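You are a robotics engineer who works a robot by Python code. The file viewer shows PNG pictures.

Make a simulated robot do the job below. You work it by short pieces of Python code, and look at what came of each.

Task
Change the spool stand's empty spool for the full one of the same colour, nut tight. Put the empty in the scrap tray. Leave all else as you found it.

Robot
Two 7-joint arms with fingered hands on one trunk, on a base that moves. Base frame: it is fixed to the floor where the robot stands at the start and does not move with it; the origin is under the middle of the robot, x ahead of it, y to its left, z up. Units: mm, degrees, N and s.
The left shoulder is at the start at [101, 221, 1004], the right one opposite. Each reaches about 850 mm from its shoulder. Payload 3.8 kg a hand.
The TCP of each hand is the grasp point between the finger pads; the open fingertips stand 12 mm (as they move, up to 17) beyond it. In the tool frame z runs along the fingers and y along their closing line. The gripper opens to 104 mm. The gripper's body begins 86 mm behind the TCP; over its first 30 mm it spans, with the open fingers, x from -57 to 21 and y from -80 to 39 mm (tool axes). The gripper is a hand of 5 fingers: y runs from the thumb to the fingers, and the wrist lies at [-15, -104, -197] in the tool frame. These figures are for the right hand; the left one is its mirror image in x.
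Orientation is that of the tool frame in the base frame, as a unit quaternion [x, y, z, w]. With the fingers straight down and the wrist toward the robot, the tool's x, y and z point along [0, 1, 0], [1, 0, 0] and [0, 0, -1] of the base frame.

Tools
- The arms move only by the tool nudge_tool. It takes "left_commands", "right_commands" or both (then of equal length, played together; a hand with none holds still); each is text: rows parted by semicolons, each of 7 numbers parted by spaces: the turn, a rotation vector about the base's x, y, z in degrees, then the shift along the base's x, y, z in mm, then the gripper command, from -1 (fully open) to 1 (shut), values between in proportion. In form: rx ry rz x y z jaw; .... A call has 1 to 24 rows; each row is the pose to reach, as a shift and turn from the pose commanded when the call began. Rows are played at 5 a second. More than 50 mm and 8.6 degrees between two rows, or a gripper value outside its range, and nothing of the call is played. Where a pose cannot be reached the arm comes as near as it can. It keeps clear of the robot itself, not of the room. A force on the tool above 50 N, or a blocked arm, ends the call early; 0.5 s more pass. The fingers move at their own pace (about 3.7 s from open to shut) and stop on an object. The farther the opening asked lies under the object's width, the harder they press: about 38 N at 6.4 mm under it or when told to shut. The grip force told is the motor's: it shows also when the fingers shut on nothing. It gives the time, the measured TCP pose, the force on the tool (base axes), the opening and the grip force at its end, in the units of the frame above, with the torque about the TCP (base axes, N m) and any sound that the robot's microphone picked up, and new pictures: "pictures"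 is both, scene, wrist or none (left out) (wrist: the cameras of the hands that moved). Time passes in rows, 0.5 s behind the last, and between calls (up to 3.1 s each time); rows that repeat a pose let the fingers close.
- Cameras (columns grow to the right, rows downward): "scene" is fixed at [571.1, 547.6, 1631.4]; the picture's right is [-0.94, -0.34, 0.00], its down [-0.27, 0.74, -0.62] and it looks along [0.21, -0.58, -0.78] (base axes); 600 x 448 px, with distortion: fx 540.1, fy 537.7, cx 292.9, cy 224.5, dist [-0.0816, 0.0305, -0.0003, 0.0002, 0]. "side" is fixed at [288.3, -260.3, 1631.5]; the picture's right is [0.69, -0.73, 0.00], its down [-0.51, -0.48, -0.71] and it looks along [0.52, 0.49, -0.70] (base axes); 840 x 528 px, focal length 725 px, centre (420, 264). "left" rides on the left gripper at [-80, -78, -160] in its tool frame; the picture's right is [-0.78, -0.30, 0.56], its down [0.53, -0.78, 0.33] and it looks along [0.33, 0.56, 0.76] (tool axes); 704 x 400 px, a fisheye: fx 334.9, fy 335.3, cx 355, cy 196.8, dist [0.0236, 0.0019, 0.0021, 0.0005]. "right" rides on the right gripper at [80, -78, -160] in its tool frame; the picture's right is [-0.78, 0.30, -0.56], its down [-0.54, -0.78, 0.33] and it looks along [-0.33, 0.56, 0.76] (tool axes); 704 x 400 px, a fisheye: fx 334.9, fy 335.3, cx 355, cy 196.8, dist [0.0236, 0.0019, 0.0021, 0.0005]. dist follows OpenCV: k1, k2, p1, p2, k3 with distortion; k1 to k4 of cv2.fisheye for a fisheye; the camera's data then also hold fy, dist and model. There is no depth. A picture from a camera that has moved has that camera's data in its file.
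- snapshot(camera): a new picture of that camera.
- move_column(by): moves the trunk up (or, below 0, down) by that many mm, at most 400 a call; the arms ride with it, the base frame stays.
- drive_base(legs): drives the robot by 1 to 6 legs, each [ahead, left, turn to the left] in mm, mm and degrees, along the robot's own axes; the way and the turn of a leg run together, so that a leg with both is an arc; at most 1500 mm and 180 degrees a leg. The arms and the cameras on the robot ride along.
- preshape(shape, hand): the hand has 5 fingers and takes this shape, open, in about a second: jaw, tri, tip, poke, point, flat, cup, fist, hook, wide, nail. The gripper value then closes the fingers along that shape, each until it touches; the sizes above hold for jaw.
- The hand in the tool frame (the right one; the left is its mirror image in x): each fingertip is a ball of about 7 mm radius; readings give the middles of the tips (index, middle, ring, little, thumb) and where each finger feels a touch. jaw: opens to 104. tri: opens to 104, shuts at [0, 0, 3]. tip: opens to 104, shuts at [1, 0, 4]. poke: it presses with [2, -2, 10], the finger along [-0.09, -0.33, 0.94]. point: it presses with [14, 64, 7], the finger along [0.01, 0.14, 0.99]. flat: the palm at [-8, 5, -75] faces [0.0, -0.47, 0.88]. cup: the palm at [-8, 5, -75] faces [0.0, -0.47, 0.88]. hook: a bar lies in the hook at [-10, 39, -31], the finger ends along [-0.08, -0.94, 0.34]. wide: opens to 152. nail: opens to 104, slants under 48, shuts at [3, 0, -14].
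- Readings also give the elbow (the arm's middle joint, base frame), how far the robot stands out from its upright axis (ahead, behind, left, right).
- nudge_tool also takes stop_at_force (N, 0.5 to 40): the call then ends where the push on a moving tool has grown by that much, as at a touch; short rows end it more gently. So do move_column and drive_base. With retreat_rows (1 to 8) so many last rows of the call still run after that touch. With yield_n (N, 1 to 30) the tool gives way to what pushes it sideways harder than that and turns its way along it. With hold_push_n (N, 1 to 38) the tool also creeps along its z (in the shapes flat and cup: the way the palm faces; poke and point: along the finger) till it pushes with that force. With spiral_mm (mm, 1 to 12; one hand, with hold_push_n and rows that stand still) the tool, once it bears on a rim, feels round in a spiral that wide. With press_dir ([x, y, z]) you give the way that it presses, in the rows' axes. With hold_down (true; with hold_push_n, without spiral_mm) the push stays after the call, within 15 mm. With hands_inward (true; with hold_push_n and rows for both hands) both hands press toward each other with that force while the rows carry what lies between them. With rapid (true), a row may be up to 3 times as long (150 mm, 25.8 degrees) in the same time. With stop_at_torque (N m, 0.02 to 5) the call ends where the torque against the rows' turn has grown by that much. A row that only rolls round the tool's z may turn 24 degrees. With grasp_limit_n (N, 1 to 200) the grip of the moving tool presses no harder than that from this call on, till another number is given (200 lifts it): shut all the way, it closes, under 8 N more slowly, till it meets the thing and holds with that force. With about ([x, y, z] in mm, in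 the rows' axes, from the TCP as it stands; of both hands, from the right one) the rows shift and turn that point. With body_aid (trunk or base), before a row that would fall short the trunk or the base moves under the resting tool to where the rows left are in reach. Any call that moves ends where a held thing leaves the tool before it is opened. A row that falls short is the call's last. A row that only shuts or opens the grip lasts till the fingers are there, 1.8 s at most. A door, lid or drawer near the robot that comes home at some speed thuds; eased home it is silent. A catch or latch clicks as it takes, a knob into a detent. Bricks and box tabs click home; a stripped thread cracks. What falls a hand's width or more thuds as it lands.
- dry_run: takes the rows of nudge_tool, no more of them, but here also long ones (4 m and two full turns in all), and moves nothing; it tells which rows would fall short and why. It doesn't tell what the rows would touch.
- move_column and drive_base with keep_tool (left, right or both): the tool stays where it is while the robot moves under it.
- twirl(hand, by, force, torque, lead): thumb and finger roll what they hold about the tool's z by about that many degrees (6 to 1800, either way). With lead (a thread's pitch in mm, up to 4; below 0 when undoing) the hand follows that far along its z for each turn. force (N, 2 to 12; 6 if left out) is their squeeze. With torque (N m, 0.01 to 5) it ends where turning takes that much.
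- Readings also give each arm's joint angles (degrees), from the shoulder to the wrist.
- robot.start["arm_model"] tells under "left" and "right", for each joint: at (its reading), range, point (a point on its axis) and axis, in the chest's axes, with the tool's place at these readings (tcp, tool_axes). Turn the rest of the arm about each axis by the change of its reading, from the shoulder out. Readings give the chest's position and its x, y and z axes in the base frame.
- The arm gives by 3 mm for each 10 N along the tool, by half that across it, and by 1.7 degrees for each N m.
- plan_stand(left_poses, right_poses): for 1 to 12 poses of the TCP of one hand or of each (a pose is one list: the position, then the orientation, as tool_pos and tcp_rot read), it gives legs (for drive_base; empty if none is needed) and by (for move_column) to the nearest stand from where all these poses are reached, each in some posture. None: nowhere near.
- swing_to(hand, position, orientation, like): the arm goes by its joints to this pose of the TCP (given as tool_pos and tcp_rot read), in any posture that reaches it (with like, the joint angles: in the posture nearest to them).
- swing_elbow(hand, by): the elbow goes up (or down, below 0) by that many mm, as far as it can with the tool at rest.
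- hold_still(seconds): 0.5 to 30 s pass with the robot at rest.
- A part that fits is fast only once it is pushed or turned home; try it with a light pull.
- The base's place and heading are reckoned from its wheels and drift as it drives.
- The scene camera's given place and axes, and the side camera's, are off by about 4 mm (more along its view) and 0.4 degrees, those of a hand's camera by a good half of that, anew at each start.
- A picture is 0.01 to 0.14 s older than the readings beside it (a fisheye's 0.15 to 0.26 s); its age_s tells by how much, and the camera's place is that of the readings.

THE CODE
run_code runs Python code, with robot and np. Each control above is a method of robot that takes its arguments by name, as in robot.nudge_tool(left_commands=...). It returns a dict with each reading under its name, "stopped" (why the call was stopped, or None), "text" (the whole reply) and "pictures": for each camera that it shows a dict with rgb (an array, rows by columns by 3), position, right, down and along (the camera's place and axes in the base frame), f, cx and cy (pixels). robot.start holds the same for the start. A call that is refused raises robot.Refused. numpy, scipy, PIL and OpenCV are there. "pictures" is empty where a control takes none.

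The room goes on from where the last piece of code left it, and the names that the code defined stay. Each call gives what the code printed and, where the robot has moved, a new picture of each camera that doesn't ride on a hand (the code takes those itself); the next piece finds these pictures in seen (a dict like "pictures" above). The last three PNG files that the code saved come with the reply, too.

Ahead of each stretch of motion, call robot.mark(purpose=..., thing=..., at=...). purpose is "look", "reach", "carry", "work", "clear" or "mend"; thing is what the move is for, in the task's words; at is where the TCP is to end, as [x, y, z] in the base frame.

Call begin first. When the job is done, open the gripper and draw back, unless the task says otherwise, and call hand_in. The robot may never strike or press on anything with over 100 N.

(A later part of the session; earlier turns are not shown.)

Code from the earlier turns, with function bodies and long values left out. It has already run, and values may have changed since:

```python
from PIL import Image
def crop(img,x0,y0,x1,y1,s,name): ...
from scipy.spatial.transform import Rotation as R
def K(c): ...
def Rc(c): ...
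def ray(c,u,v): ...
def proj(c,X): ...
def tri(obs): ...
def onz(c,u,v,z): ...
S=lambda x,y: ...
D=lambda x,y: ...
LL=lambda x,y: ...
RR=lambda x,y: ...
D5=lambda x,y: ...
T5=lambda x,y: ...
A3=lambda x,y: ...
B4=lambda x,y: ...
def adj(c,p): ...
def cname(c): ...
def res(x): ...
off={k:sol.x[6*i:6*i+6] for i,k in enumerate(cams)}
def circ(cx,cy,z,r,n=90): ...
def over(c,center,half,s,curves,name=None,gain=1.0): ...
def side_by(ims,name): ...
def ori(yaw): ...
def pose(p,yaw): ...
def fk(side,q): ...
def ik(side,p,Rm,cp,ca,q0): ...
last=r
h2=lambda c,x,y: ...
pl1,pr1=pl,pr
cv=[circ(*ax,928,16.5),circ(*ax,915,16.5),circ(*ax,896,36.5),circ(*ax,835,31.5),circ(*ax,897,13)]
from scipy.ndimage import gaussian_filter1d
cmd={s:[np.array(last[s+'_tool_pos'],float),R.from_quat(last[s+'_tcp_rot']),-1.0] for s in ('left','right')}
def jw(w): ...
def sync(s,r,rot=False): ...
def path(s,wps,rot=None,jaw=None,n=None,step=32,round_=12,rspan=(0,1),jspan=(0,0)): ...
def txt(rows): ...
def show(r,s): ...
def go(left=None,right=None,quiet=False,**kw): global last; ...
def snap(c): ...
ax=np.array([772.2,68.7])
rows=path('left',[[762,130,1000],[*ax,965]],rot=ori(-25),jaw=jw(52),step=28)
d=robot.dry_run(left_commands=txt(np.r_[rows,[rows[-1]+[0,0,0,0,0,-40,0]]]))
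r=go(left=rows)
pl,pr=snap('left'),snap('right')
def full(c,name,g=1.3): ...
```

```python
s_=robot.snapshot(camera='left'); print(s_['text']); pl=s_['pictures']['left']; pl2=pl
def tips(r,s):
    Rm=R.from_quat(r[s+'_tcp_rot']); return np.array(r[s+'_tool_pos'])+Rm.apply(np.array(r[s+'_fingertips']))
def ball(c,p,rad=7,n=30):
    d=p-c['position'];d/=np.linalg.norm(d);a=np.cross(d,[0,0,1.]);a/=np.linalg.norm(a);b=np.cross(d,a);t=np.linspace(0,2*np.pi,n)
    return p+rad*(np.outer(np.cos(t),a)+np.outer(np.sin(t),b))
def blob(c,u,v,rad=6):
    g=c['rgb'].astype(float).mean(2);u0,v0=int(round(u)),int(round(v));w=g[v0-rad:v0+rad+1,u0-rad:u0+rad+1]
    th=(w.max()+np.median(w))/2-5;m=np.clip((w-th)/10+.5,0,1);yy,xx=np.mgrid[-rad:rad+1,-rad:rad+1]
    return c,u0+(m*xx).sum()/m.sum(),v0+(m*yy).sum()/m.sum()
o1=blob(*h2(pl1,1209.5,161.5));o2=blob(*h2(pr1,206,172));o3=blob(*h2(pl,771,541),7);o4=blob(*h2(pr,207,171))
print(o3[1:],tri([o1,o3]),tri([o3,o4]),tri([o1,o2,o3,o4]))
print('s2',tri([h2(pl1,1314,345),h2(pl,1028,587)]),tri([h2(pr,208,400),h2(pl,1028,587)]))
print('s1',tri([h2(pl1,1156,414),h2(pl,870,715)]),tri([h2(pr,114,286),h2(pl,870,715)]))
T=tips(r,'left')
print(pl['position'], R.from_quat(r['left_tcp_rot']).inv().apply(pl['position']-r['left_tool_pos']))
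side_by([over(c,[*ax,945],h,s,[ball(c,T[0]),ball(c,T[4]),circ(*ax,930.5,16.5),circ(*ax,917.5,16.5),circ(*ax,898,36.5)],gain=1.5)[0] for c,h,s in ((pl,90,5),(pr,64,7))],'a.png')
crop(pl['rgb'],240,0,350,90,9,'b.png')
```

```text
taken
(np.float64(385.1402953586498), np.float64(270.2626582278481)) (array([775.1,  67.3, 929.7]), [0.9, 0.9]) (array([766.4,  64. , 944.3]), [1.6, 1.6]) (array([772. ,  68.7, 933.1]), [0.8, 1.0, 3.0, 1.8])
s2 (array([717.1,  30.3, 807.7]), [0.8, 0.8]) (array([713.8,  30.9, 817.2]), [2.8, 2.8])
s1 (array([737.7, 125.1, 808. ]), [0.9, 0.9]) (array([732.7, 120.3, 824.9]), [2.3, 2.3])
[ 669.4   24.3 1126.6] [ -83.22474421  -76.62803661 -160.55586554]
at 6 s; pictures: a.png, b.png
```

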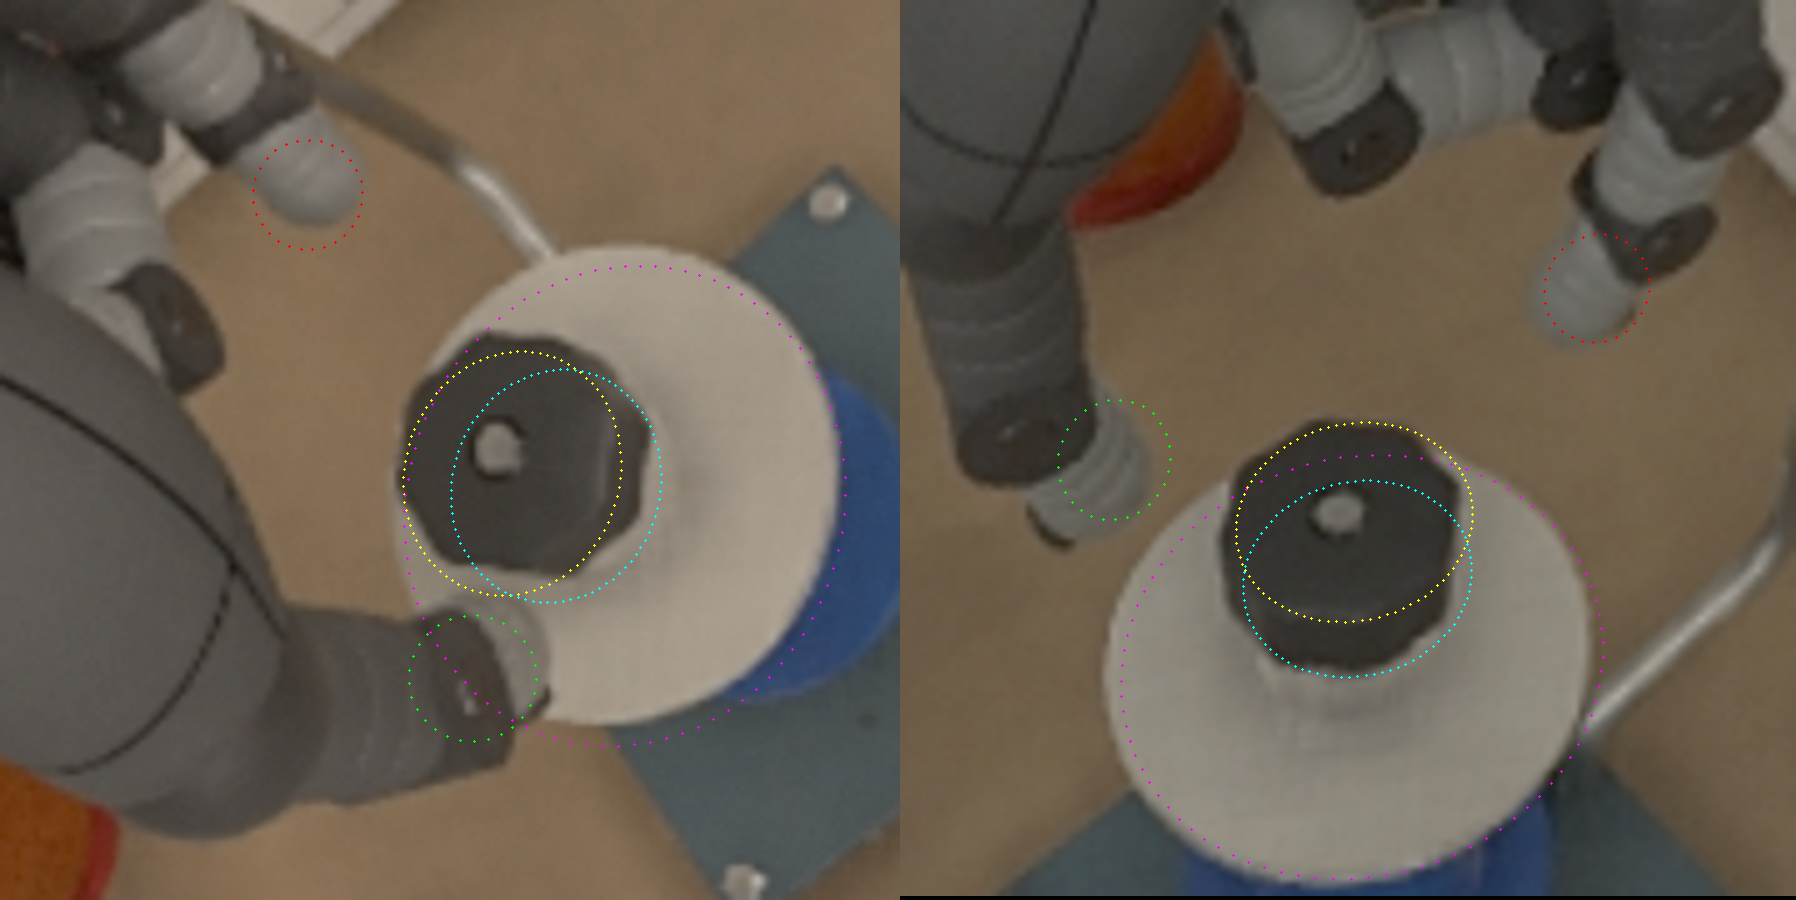

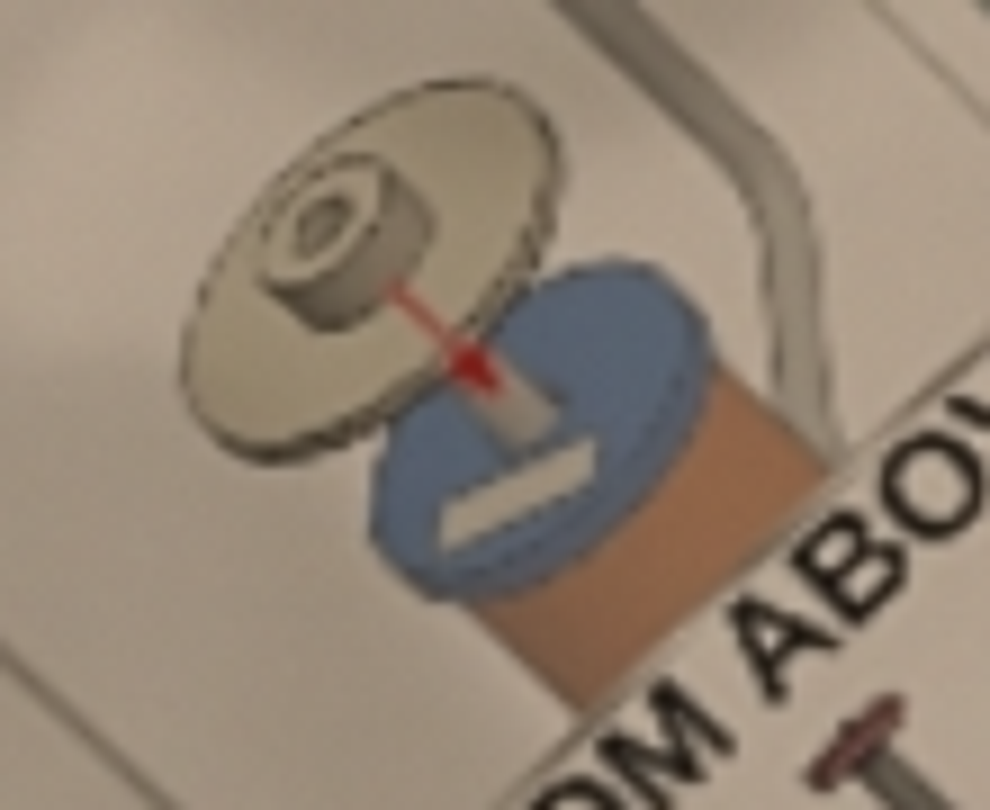

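```python
c0=cmd['left'][0].copy()
rows=path('left',[c0+[-0.5,1.7,-39.3]],jaw=jw(40),n=5,jspan=(0.5,1))
r=go(left=rows)
pl,pr=snap('left'),snap('right'); pl3=pl
print(cmd['left'][0], R.from_quat(r['left_tcp_rot']).inv().apply(pl['position']-r['left_tool_pos']))
T=tips(r,'left')
side_by([over(c,[*ax,925],h,s,[ball(c,T[0]),ball(c,T[4]),circ(*ax,930.5,16.5),circ(*ax,917.5,16.5)],gain=1.5)[0] for c,h,s in ((pl,75,6),(pr,50,9))],'a.png')
```

```text
clock: 7.9
left_tool_pos: [771.3, 68.7, 925.0]
left_tcp_rot: [0.844, 0.536, -0.002, 0.0]
left_contact_force: [-0.7, 0.2, 0.0]
left_wrist_torque: [0.0, 0.0, -0.05]
left_gripper_width: 37.4
left_gripper_force: 0.1
left_shape: tip
left_fingertips: [[-0.2, 26.3, 3.6], [8.5, -4.2, -47.0], [25.0, -6.7, -55.9], [37.1, -8.0, -62.5], [0.0, -27.3, 3.7]]
left_joint angles: [92.1, 39.2, -50.4, 116.1, 64.2, -94.1, 39.3]
left_elbow: [572.1, 384.4, 951.4]
left joints allow a turn about the tool's z of: [180.0, -160.0]
robot x, y, heading: [236.9, 2.3, -0.3]
chest position: [297.4, -1.1, 1016.4]
stopped: None
[771.7  70.4 925.7] [ -81.85926237  -77.48787279 -159.85862734]
at 8 s; pictures: scene, side, a.png
```

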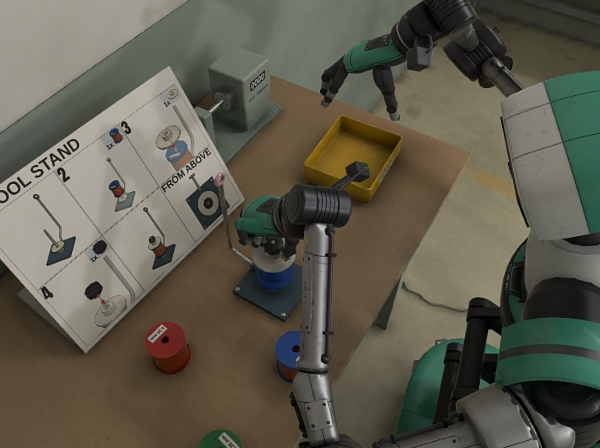

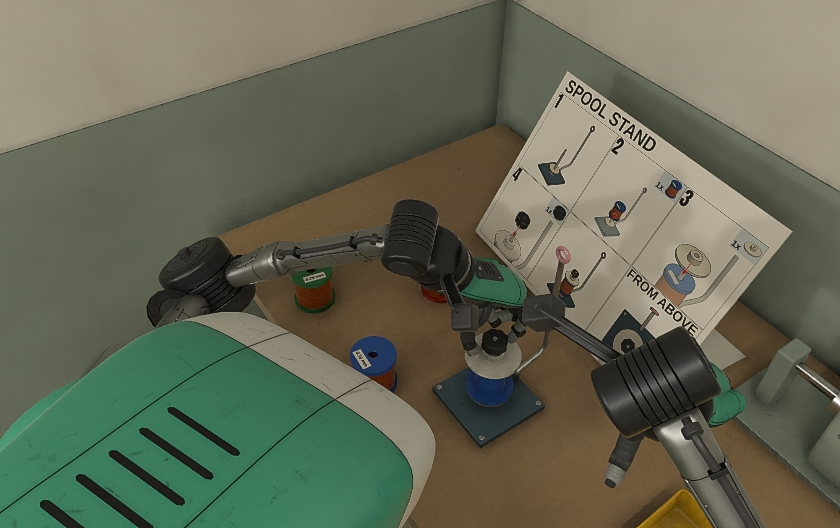

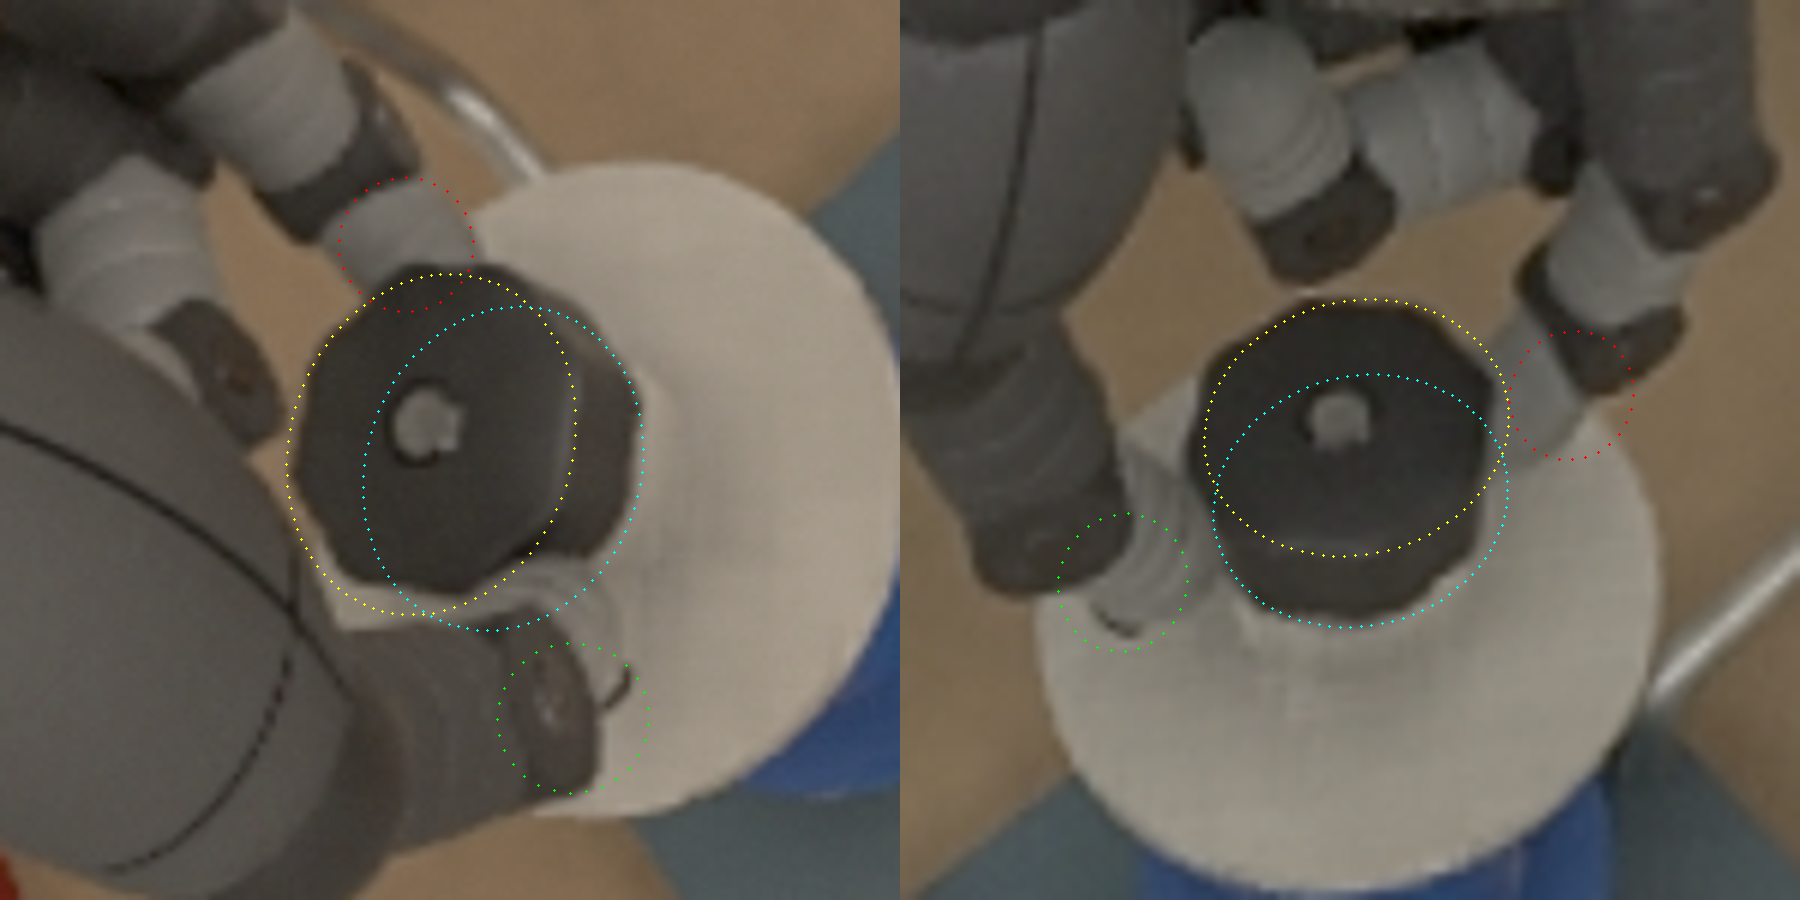

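```python
pr3=pr
robot.mark(purpose='work',thing='nut',at=[772,69,935])
r=robot.twirl(hand='left',by=-360,force=10,lead=-1.25); last=r
show(r,'left'); print(r['stopped'])
pl,pr=snap('left'),snap('right')
def look_nut(r,name='a.png',z=925):
    T=tips(r,'left')
    side_by([over(c,[*ax,z],h,s,[ball(c,T[0]),ball(c,T[4]),circ(*ax,930.5,16.5)],gain=1.6)[0] for c,h,s in ((pl,75,6),(pr,50,9))],name)
look_nut(r)
```

```text
clock: 40.1
left_tool_pos: [775.1, 66.7, 925.7]
left_tcp_rot: [0.84, 0.543, -0.001, 0.003]
left_contact_force: [-0.2, 0.5, 0.7]
left_mean force: [-0.59, 0.24, -0.27]
left_wrist_torque: [-0.01, 0.03, 0.0]
left_gripper_width: 32.2
left_gripper_force: 0.0
left_shape: tip
left_fingertips: [[-0.4, 23.9, 3.8], [8.1, -3.4, -51.3], [25.0, -5.8, -60.5], [37.2, -7.6, -66.6], [0.8, -25.0, 3.0]]
left_joint angles: [139.9, 47.5, -102.8, 115.9, 86.3, -63.8, 48.6]
left_elbow: [530.0, 416.4, 1108.1]
robot x, y, heading: [236.9, 2.3, -0.3]
chest position: [298.4, -0.7, 1014.8]
fingers rolled: -360.0
strokes: 4
None
at 40 s; pictures: scene, side, a.png
```

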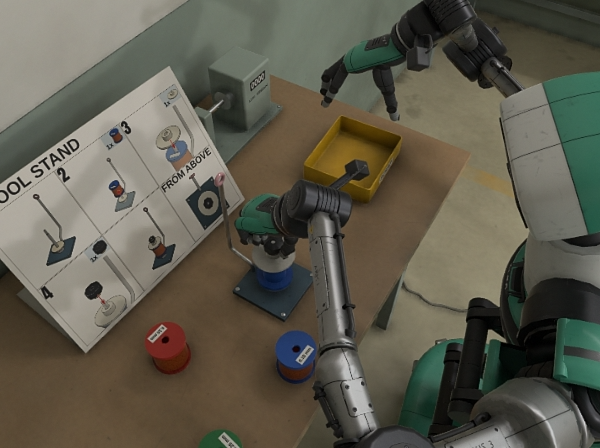

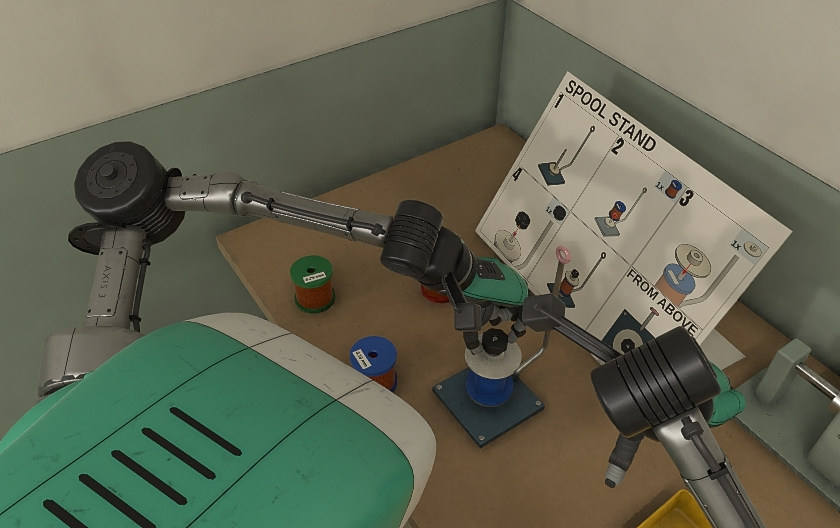

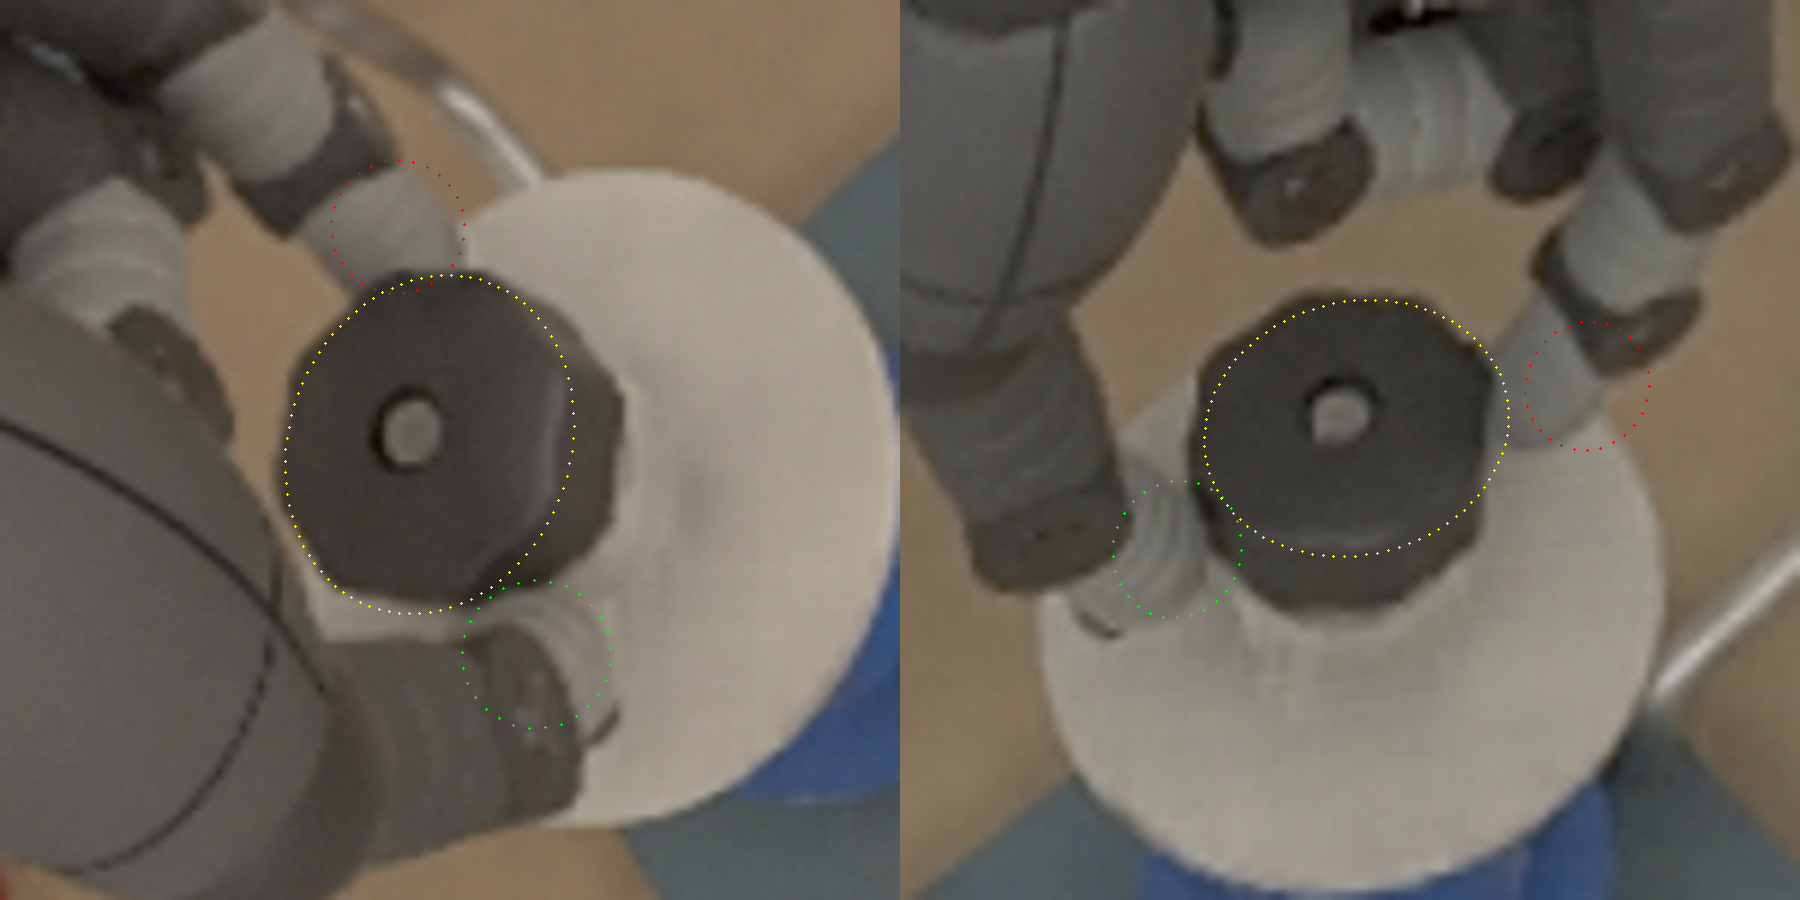

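```python
r=robot.twirl(hand='left',by=-1800,force=8,lead=-1.25); last=r
show(r,'left'); print(r['stopped'])
pl,pr=snap('left'),snap('right')
look_nut(r)
```

```text
clock: 109.9
left_tool_pos: [775.2, 68.4, 930.8]
left_tcp_rot: [-0.226, 0.974, 0.003, 0.001]
left_contact_force: [0.2, 0.1, 0.2]
left_mean force: [0.34, 0.3, -0.55]
left_wrist_torque: [0.0, 0.01, 0.01]
left_gripper_width: 36.8
left_gripper_force: 0.1
left_shape: tip
left_fingertips: [[0.5, 26.1, 3.9], [8.1, -4.4, -47.8], [25.4, -6.9, -58.7], [36.4, -8.4, -63.5], [1.3, -26.7, 2.7]]
left_joint angles: [147.2, 1.3, -126.0, 68.1, 129.1, -115.0, 164.5]
left_elbow: [578.9, 200.9, 1168.0]
robot x, y, heading: [236.9, 2.3, -0.3]
chest position: [300.0, -0.1, 1012.6]
fingers rolled: -1040.0
strokes: 7
None
at 110 s; pictures: scene, side, a.png
```

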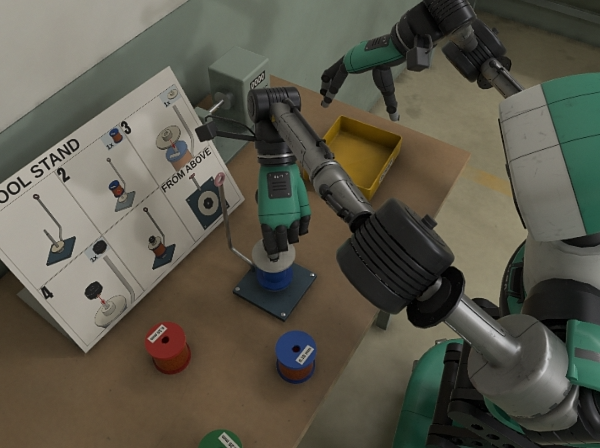

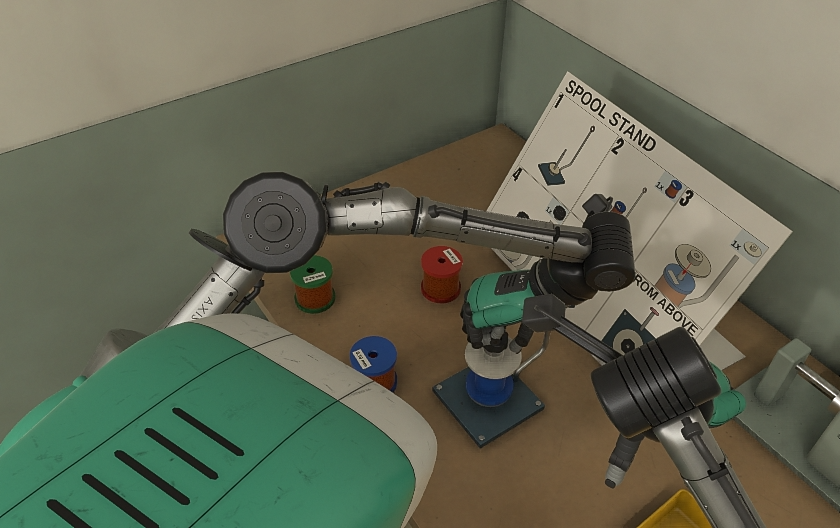

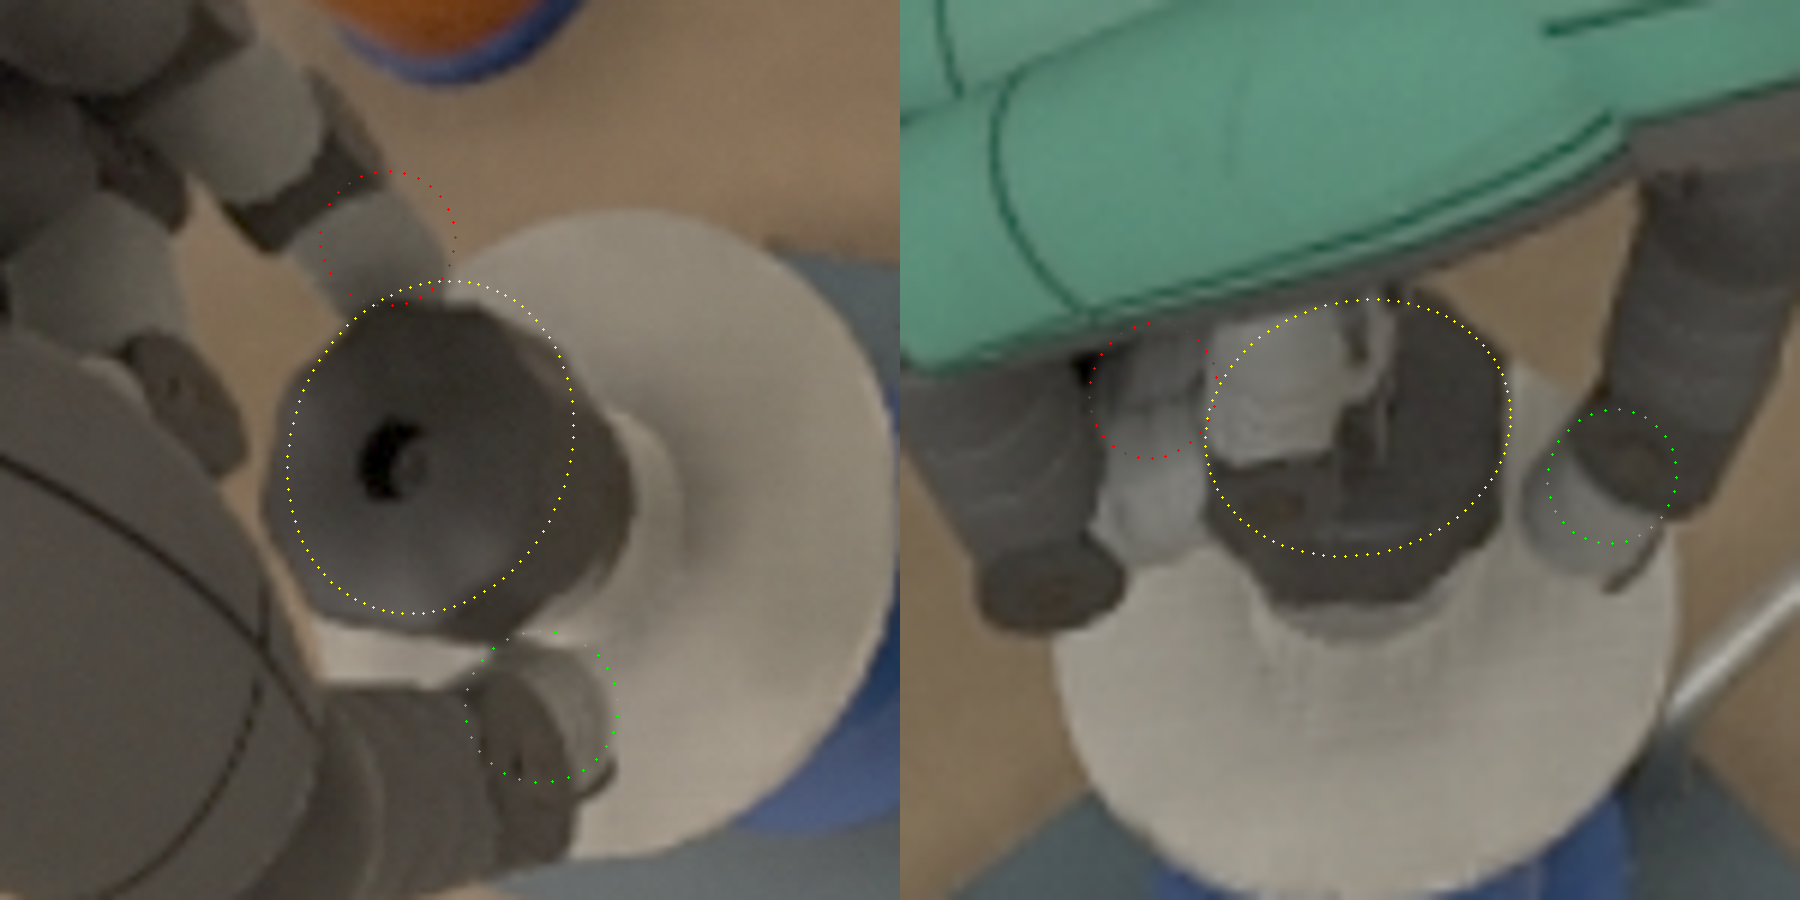

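```python
print([k for k in r.keys()]); print(r['text'][-300:])
r=robot.twirl(hand='left',by=-1800,force=8,lead=-1.25); last=r
show(r,'both'); print(r['stopped'])
pl,pr=snap('left'),snap('right')
look_nut(r)
```

```text
['stopped', 'text', 'clock', 'left_tool_pos', 'left_tcp_rot', 'left_contact_force', 'left_mean force', 'left_wrist_torque', 'left_gripper_width', 'left_gripper_force', 'left_shape', 'left_fingertips', 'left_joint angles', 'left_elbow', 'right_tool_pos', 'right_tcp_rot', 'right_contact_force', 'right_mean force', 'right_wrist_torque', 'right_gripper_width', 'right_gripper_force', 'right_shape', 'right_fingertips', 'right_joint angles', 'right_elbow', 'trunk travel left (down, up)', 'robot x, y, heading', 'stands out', 'chest position', 'chest axes', 'fingers rolled', 'strokes', 'pictures']
5, 1034.8]
trunk travel left (down, up): [-99.0, 357.0]
robot x, y, heading: [236.9, 2.3, -0.3]
stands out: [631.0, 360.0, 299.0, 500.0]
chest position: [300.0, -0.1, 1012.6]
chest axes: [[0.9452, -0.0052, -0.3264], [0.0055, 1.0, 0.0001], [0.3264, -0.0019, 0.9452]]
fingers rolled: -1040.0
strokes: 7
clock: 124.5
left_tool_pos: [775.3, 66.7, 935.8]
left_tcp_rot: [-0.228, 0.974, 0.004, 0.002]
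left_contact_force: [-1.5, 0.5, -0.1]
left_wrist_torque: [0.01, 0.03, 0.0]
left_gripper_width: 27.4
left_gripper_force: 8.4
left_shape: tip
left_fingertips: [[-1.3, 19.4, 3.2], [9.1, -2.0, -59.0], [24.8, -3.8, -65.8], [36.2, -5.8, -71.6], [0.2, -20.8, 3.0]]
left_touch: [[-0.2, 15.0, 3.0], -, -, -, [-0.8, -16.0, 3.7]]
left_joint angles: [147.8, 0.4, -127.1, 67.0, 130.2, -115.4, 163.5]
left_elbow: [575.7, 198.2, 1169.6]
right_tool_pos: [703.9, -163.2, 1047.6]
right_tcp_rot: [0.71, 0.705, 0.0, -0.001]
right_contact_force: [0.0, -0.7, 0.5]
right_wrist_torque: [0.02, 0.02, 0.01]
right_gripper_width: 103.8
right_gripper_force: 0.1
right_shape: jaw
right_fingertips: [[5.5, 57.8, 3.2], [-10.7, 58.8, 3.8], [-27.7, 58.9, -0.6], [-42.8, 57.0, -19.5], [-0.4, -59.6, 2.0]]
right_joint angles: [112.8, 47.7, -46.4, 119.9, 78.7, -115.5, 61.2]
right_elbow: [544.4, -426.5, 1034.0]
robot x, y, heading: [236.9, 2.3, -0.3]
chest position: [300.8, -1.5, 1013.6]
fingers rolled: -180.0
strokes: 2
stopped: it has come off its thread and is still held
it has come off its thread and is still held
at 124 s; pictures: scene, side, a.png
```

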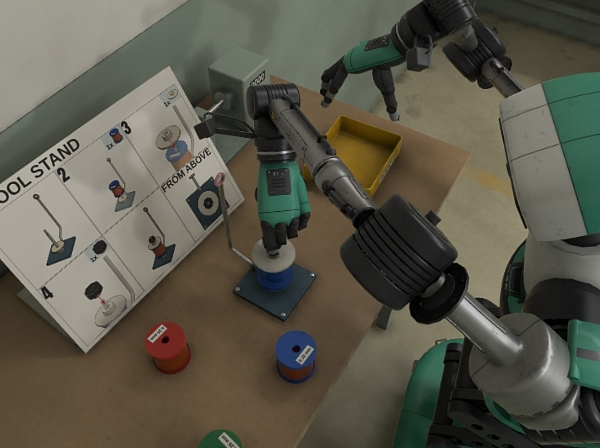

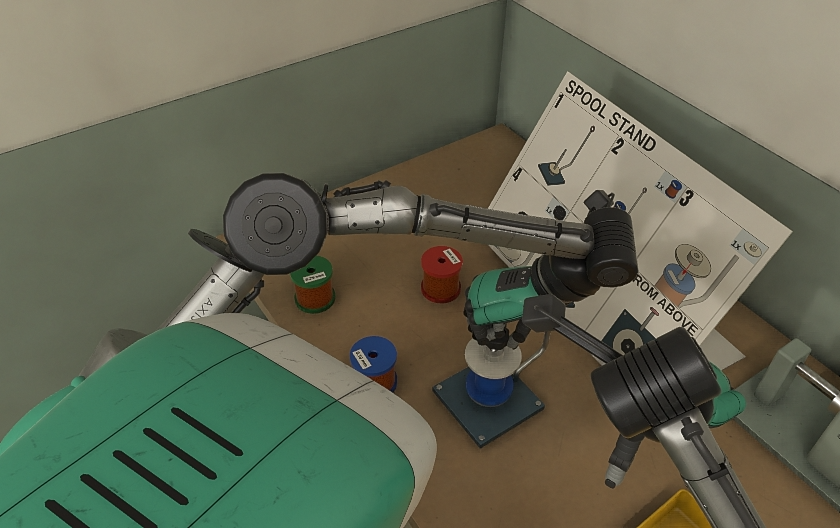

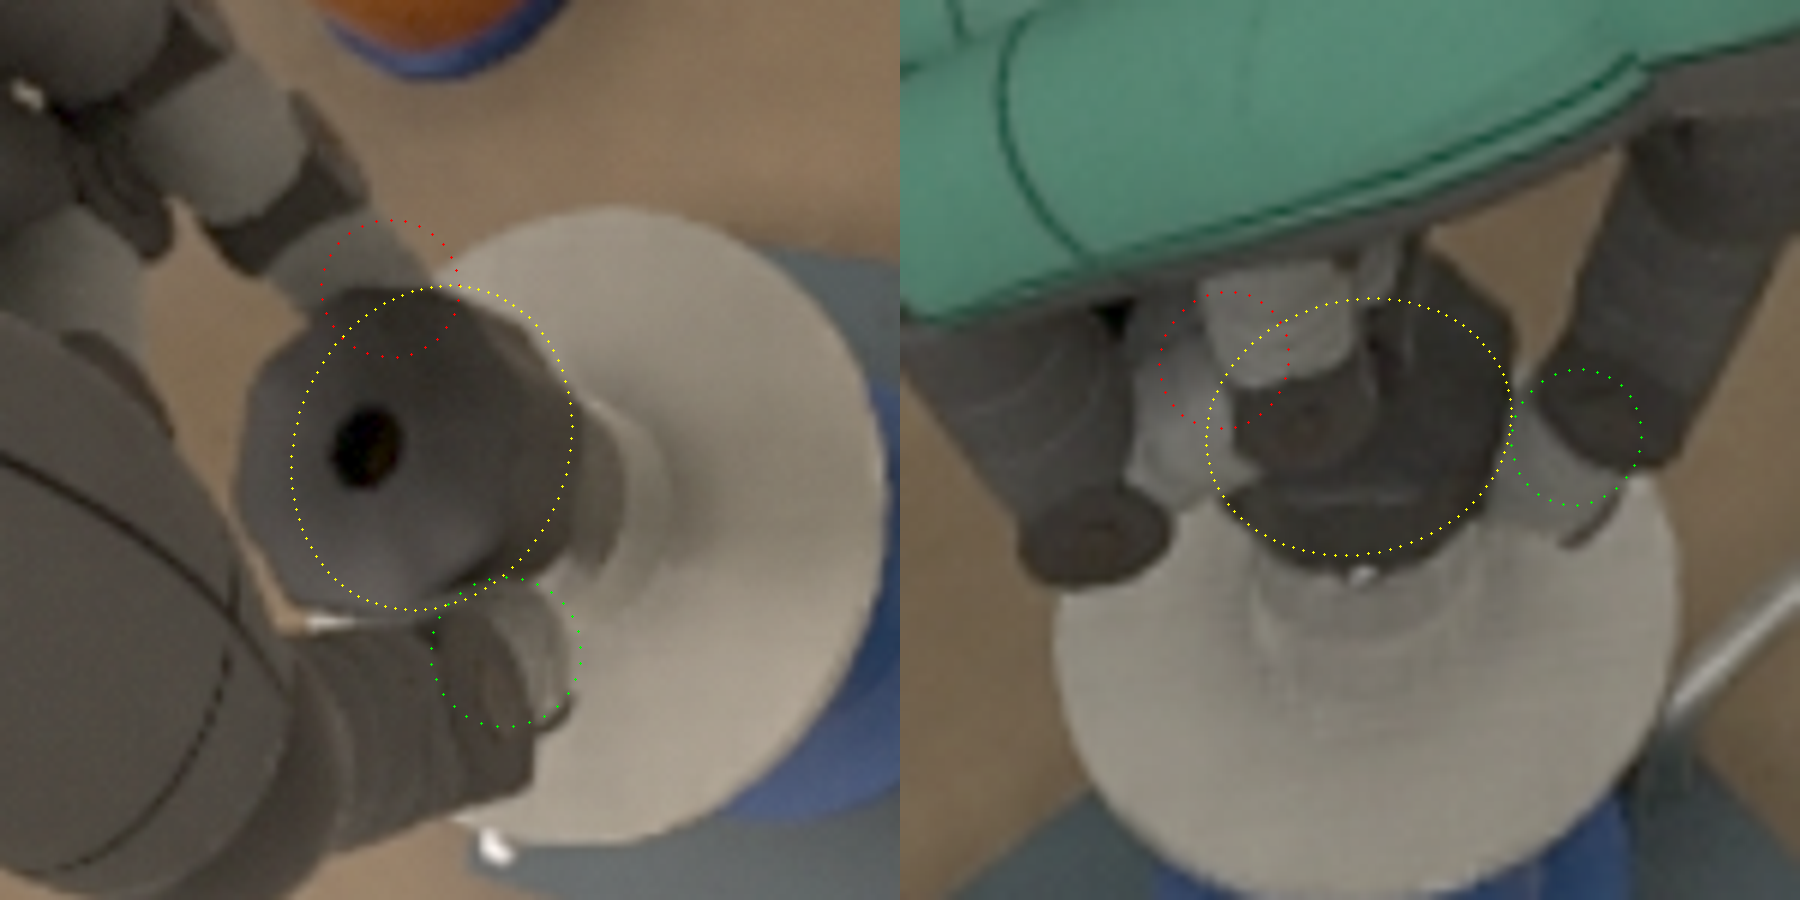

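```python
pl_off=pl
def yaw_of(q):
    y=R.from_quat(q).apply([0,1,0]); return np.degrees(np.arctan2(y[1],y[0]))
y0=yaw_of(r['left_tcp_rot']); print(y0)
cmd['left']=[np.array([774.,67.4,935.8]),ori(y0),1.0]
inc=np.array([1,2,4,6]+[7.6]*17+[5,3,1]); ang=-np.cumsum(inc)/inc.sum()*(y0+35)
ss=lambda t:(lambda u:3*u*u-2*u**3)(np.clip(t,0,1))
k=np.arange(1,25)
dz=np.interp(k,[0,1,2,3,4,5,7,10,14,24],[0,3,7,12,18,25,36,45,49,49])
f=ss((k-4)/20)
rows=np.c_[0*k,0*k,ang,-4*f,303*f,dz,np.ones(24)]
d=robot.dry_run(left_commands=txt(rows)); print(d['text'])
if 'every row is in reach' in d['text']:
    robot.mark(purpose='carry',thing='nut',at=[770,370,985])
    r=go(left=rows,grasp_limit_n=10)
    pl,pr=snap('left'),snap('right'); full(pl,'a.png')
    side_by([over(c,[*ax,900],45,10,[],gain=1.3)[0] for c in (pl,pr)],'b.png')
```

```text
116.35097912951206
every row is in reach
left fingertips at the last pose, as now bent (base frame): [[786.0, 358.0, 981.0], [773.0, 380.0, 1044.0], [781.0, 394.0, 1051.0], [786.0, 405.0, 1056.0], [753.0, 383.0, 982.0]]
clock: 129.5
left_tool_pos: [771.5, 370.5, 984.0]
left_tcp_rot: [0.887, 0.462, -0.002, 0.007]
left_contact_force: [-0.7, 0.0, -0.6]
left_wrist_torque: [-0.03, 0.04, -0.02]
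left_gripper_width: 27.8
left_gripper_force: 9.8
left_shape: tip
left_fingertips: [[-1.3, 19.4, 3.2], [9.1, -2.0, -59.0], [24.8, -3.8, -65.8], [36.2, -5.8, -71.6], [-1.2, -20.5, 1.7]]
left_touch: [[-1.3, 15.9, 4.2], -, -, -, [-0.6, -15.3, 3.0]]
left_joint angles: [141.1, 81.3, -95.4, 96.5, 109.5, -79.5, -16.1]
left_elbow: [401.2, 504.4, 1034.2]
left joints allow a turn about the tool's z of: [80.0, -160.0]
robot x, y, heading: [236.9, 2.3, -0.3]
chest position: [299.4, -0.8, 1013.2]
stopped: None
at 130 s; pictures: scene, side, a.png, b.png
```

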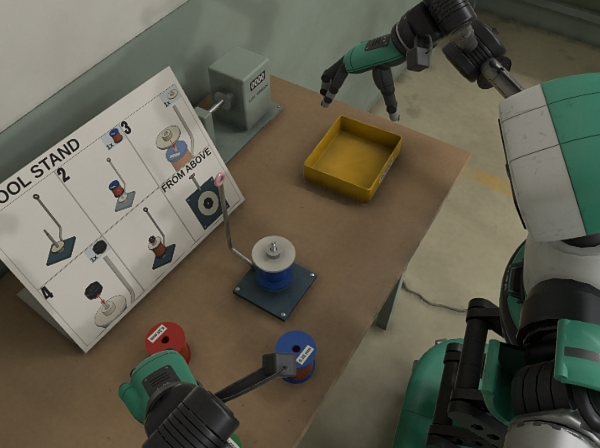

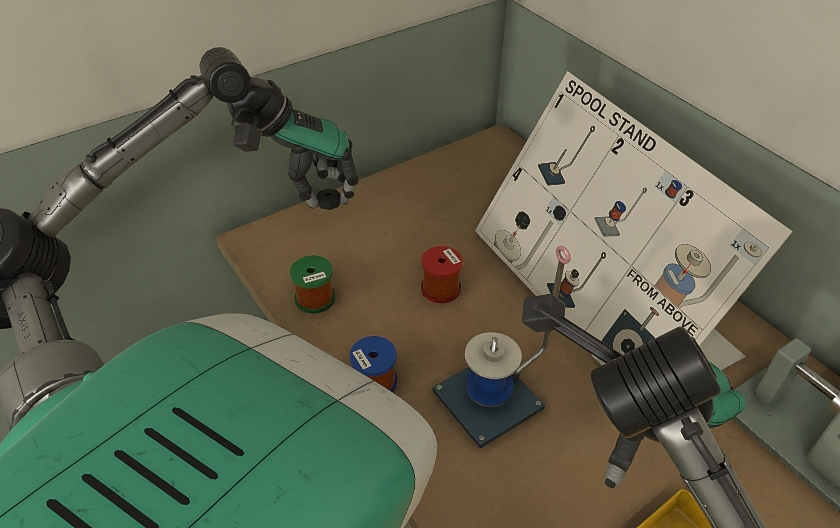

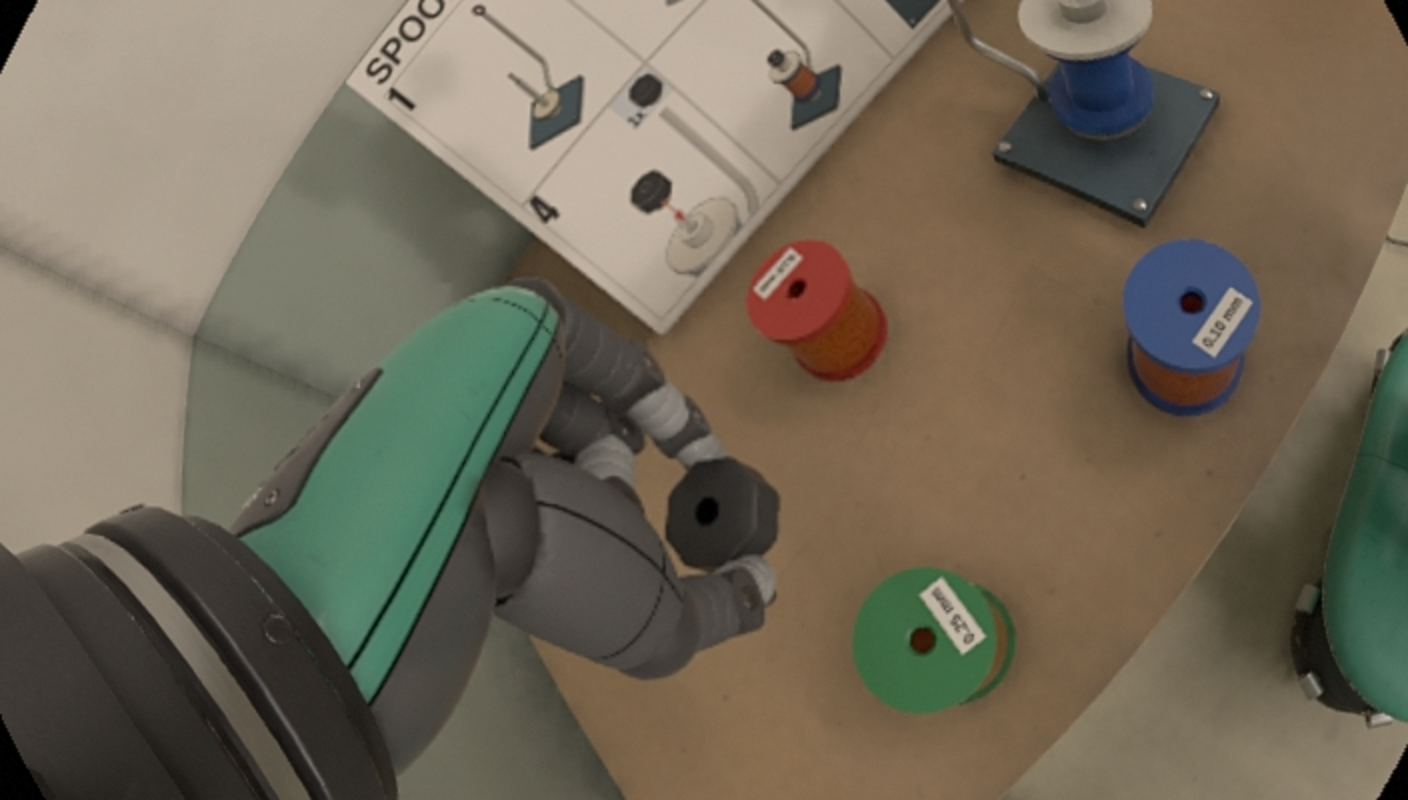

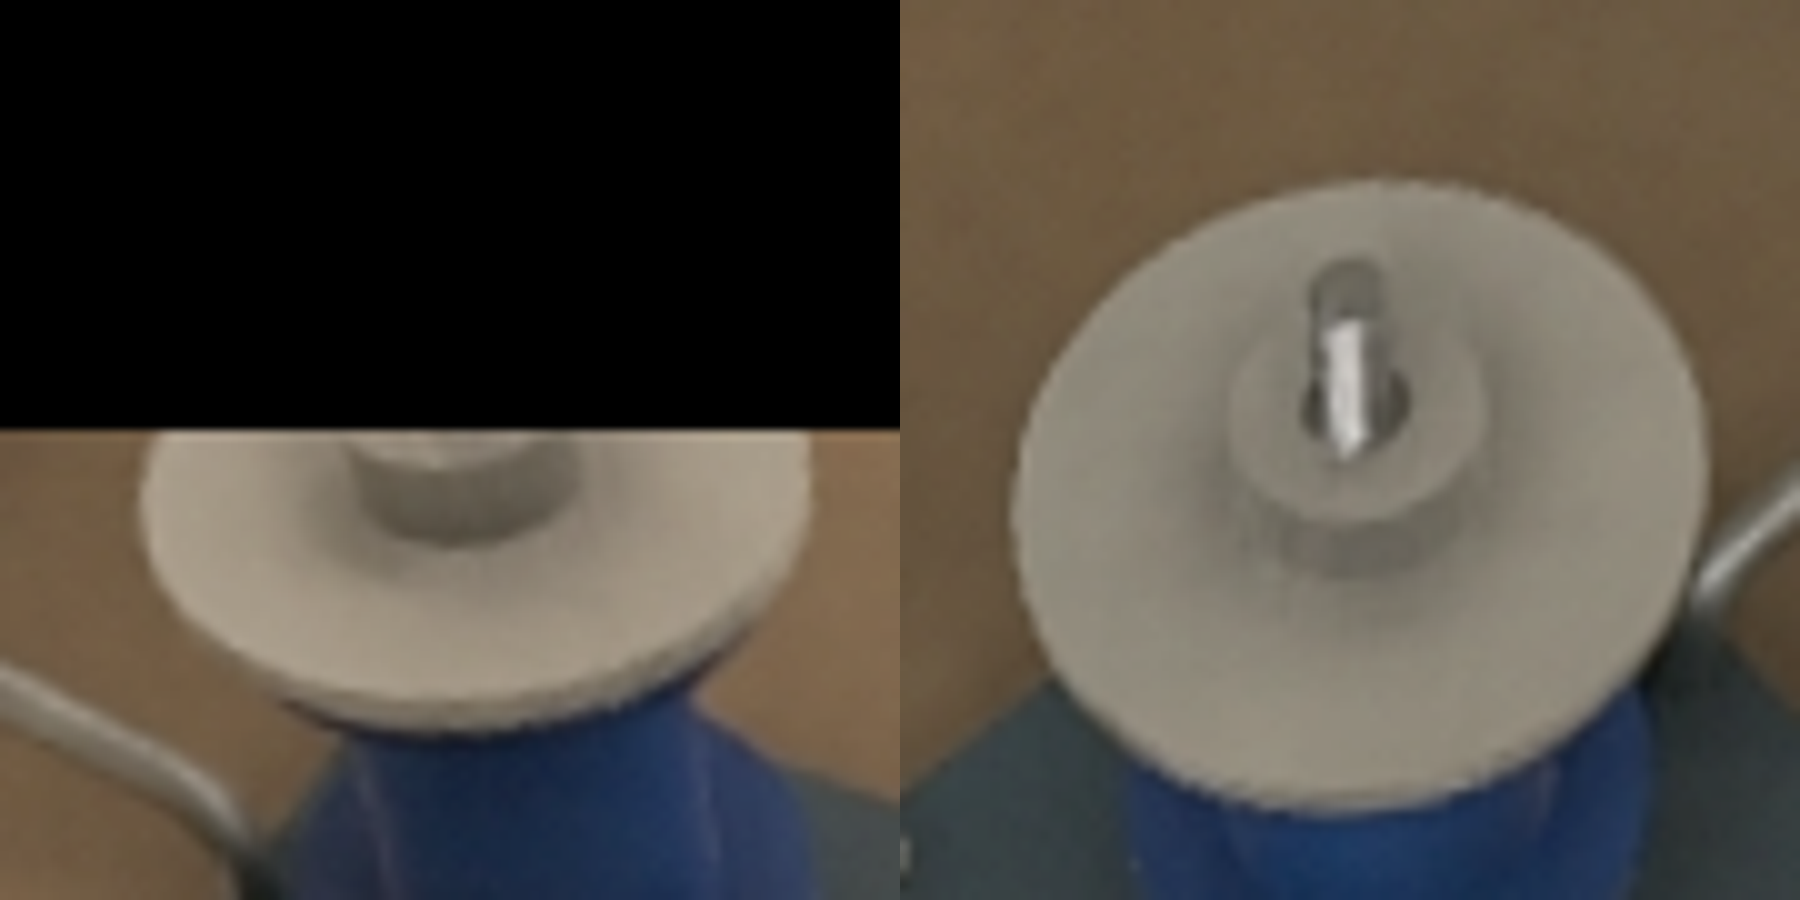

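```python
pl_park,pr_park=pl,pr
_,(x0,y0_,s)=over(pr,[*ax,900],45,10,[])
px=lambda x,y:(pr,x0+(x-900+.5)/s-.5,y0_+(y+.5)/s-.5)
top=onz(*px(1347,290),930.5); print('top',top)
def on_axis(o,xy):
    c,u,v=o; zs=np.arange(780,1100,.1); p=proj(c,np.c_[np.full(len(zs),xy[0]),np.full(len(zs),xy[1]),zs]); e=np.linalg.norm(p-[u,v],axis=1); return round(zs[e.argmin()],1),round(e.min(),2)
print('hub top',on_axis(px(1357,408),top[:2]))
a_=top[:2]
cv=[circ(*a_,930.5,3.6,20),circ(*a_,909,13.2,50),circ(*a_,897,13.2,50),circ(*a_,897,36.5),circ(*a_,893,36.5),circ(*a_,909,5.5,20)]
side_by([over(c,[*ax,900],45,10,cv,gain=1.3)[0] for c in (pl,pr)],'b.png')
sdn=adj(seen['side'],off['sd']); scn=adj(seen['scene'],off['sc'])
a_=[774.4,68.8]
cv=[circ(*a_,928.8,3.6,20),circ(*a_,907.3,13.2,50),circ(*a_,895.3,36.5)]
side_by([over(c,[*ax,905],35,8,cv,gain=1.2)[0] for c in (scn,sdn)]+[over(sdn,[771,370,985],35,8,[],gain=1.8)[0]],'a.png')
```

```text
top [770.5  67.7 930.5]
hub top (np.float64(911.4), np.float64(0.29))
at 130 s; pictures: b.png, a.png
```

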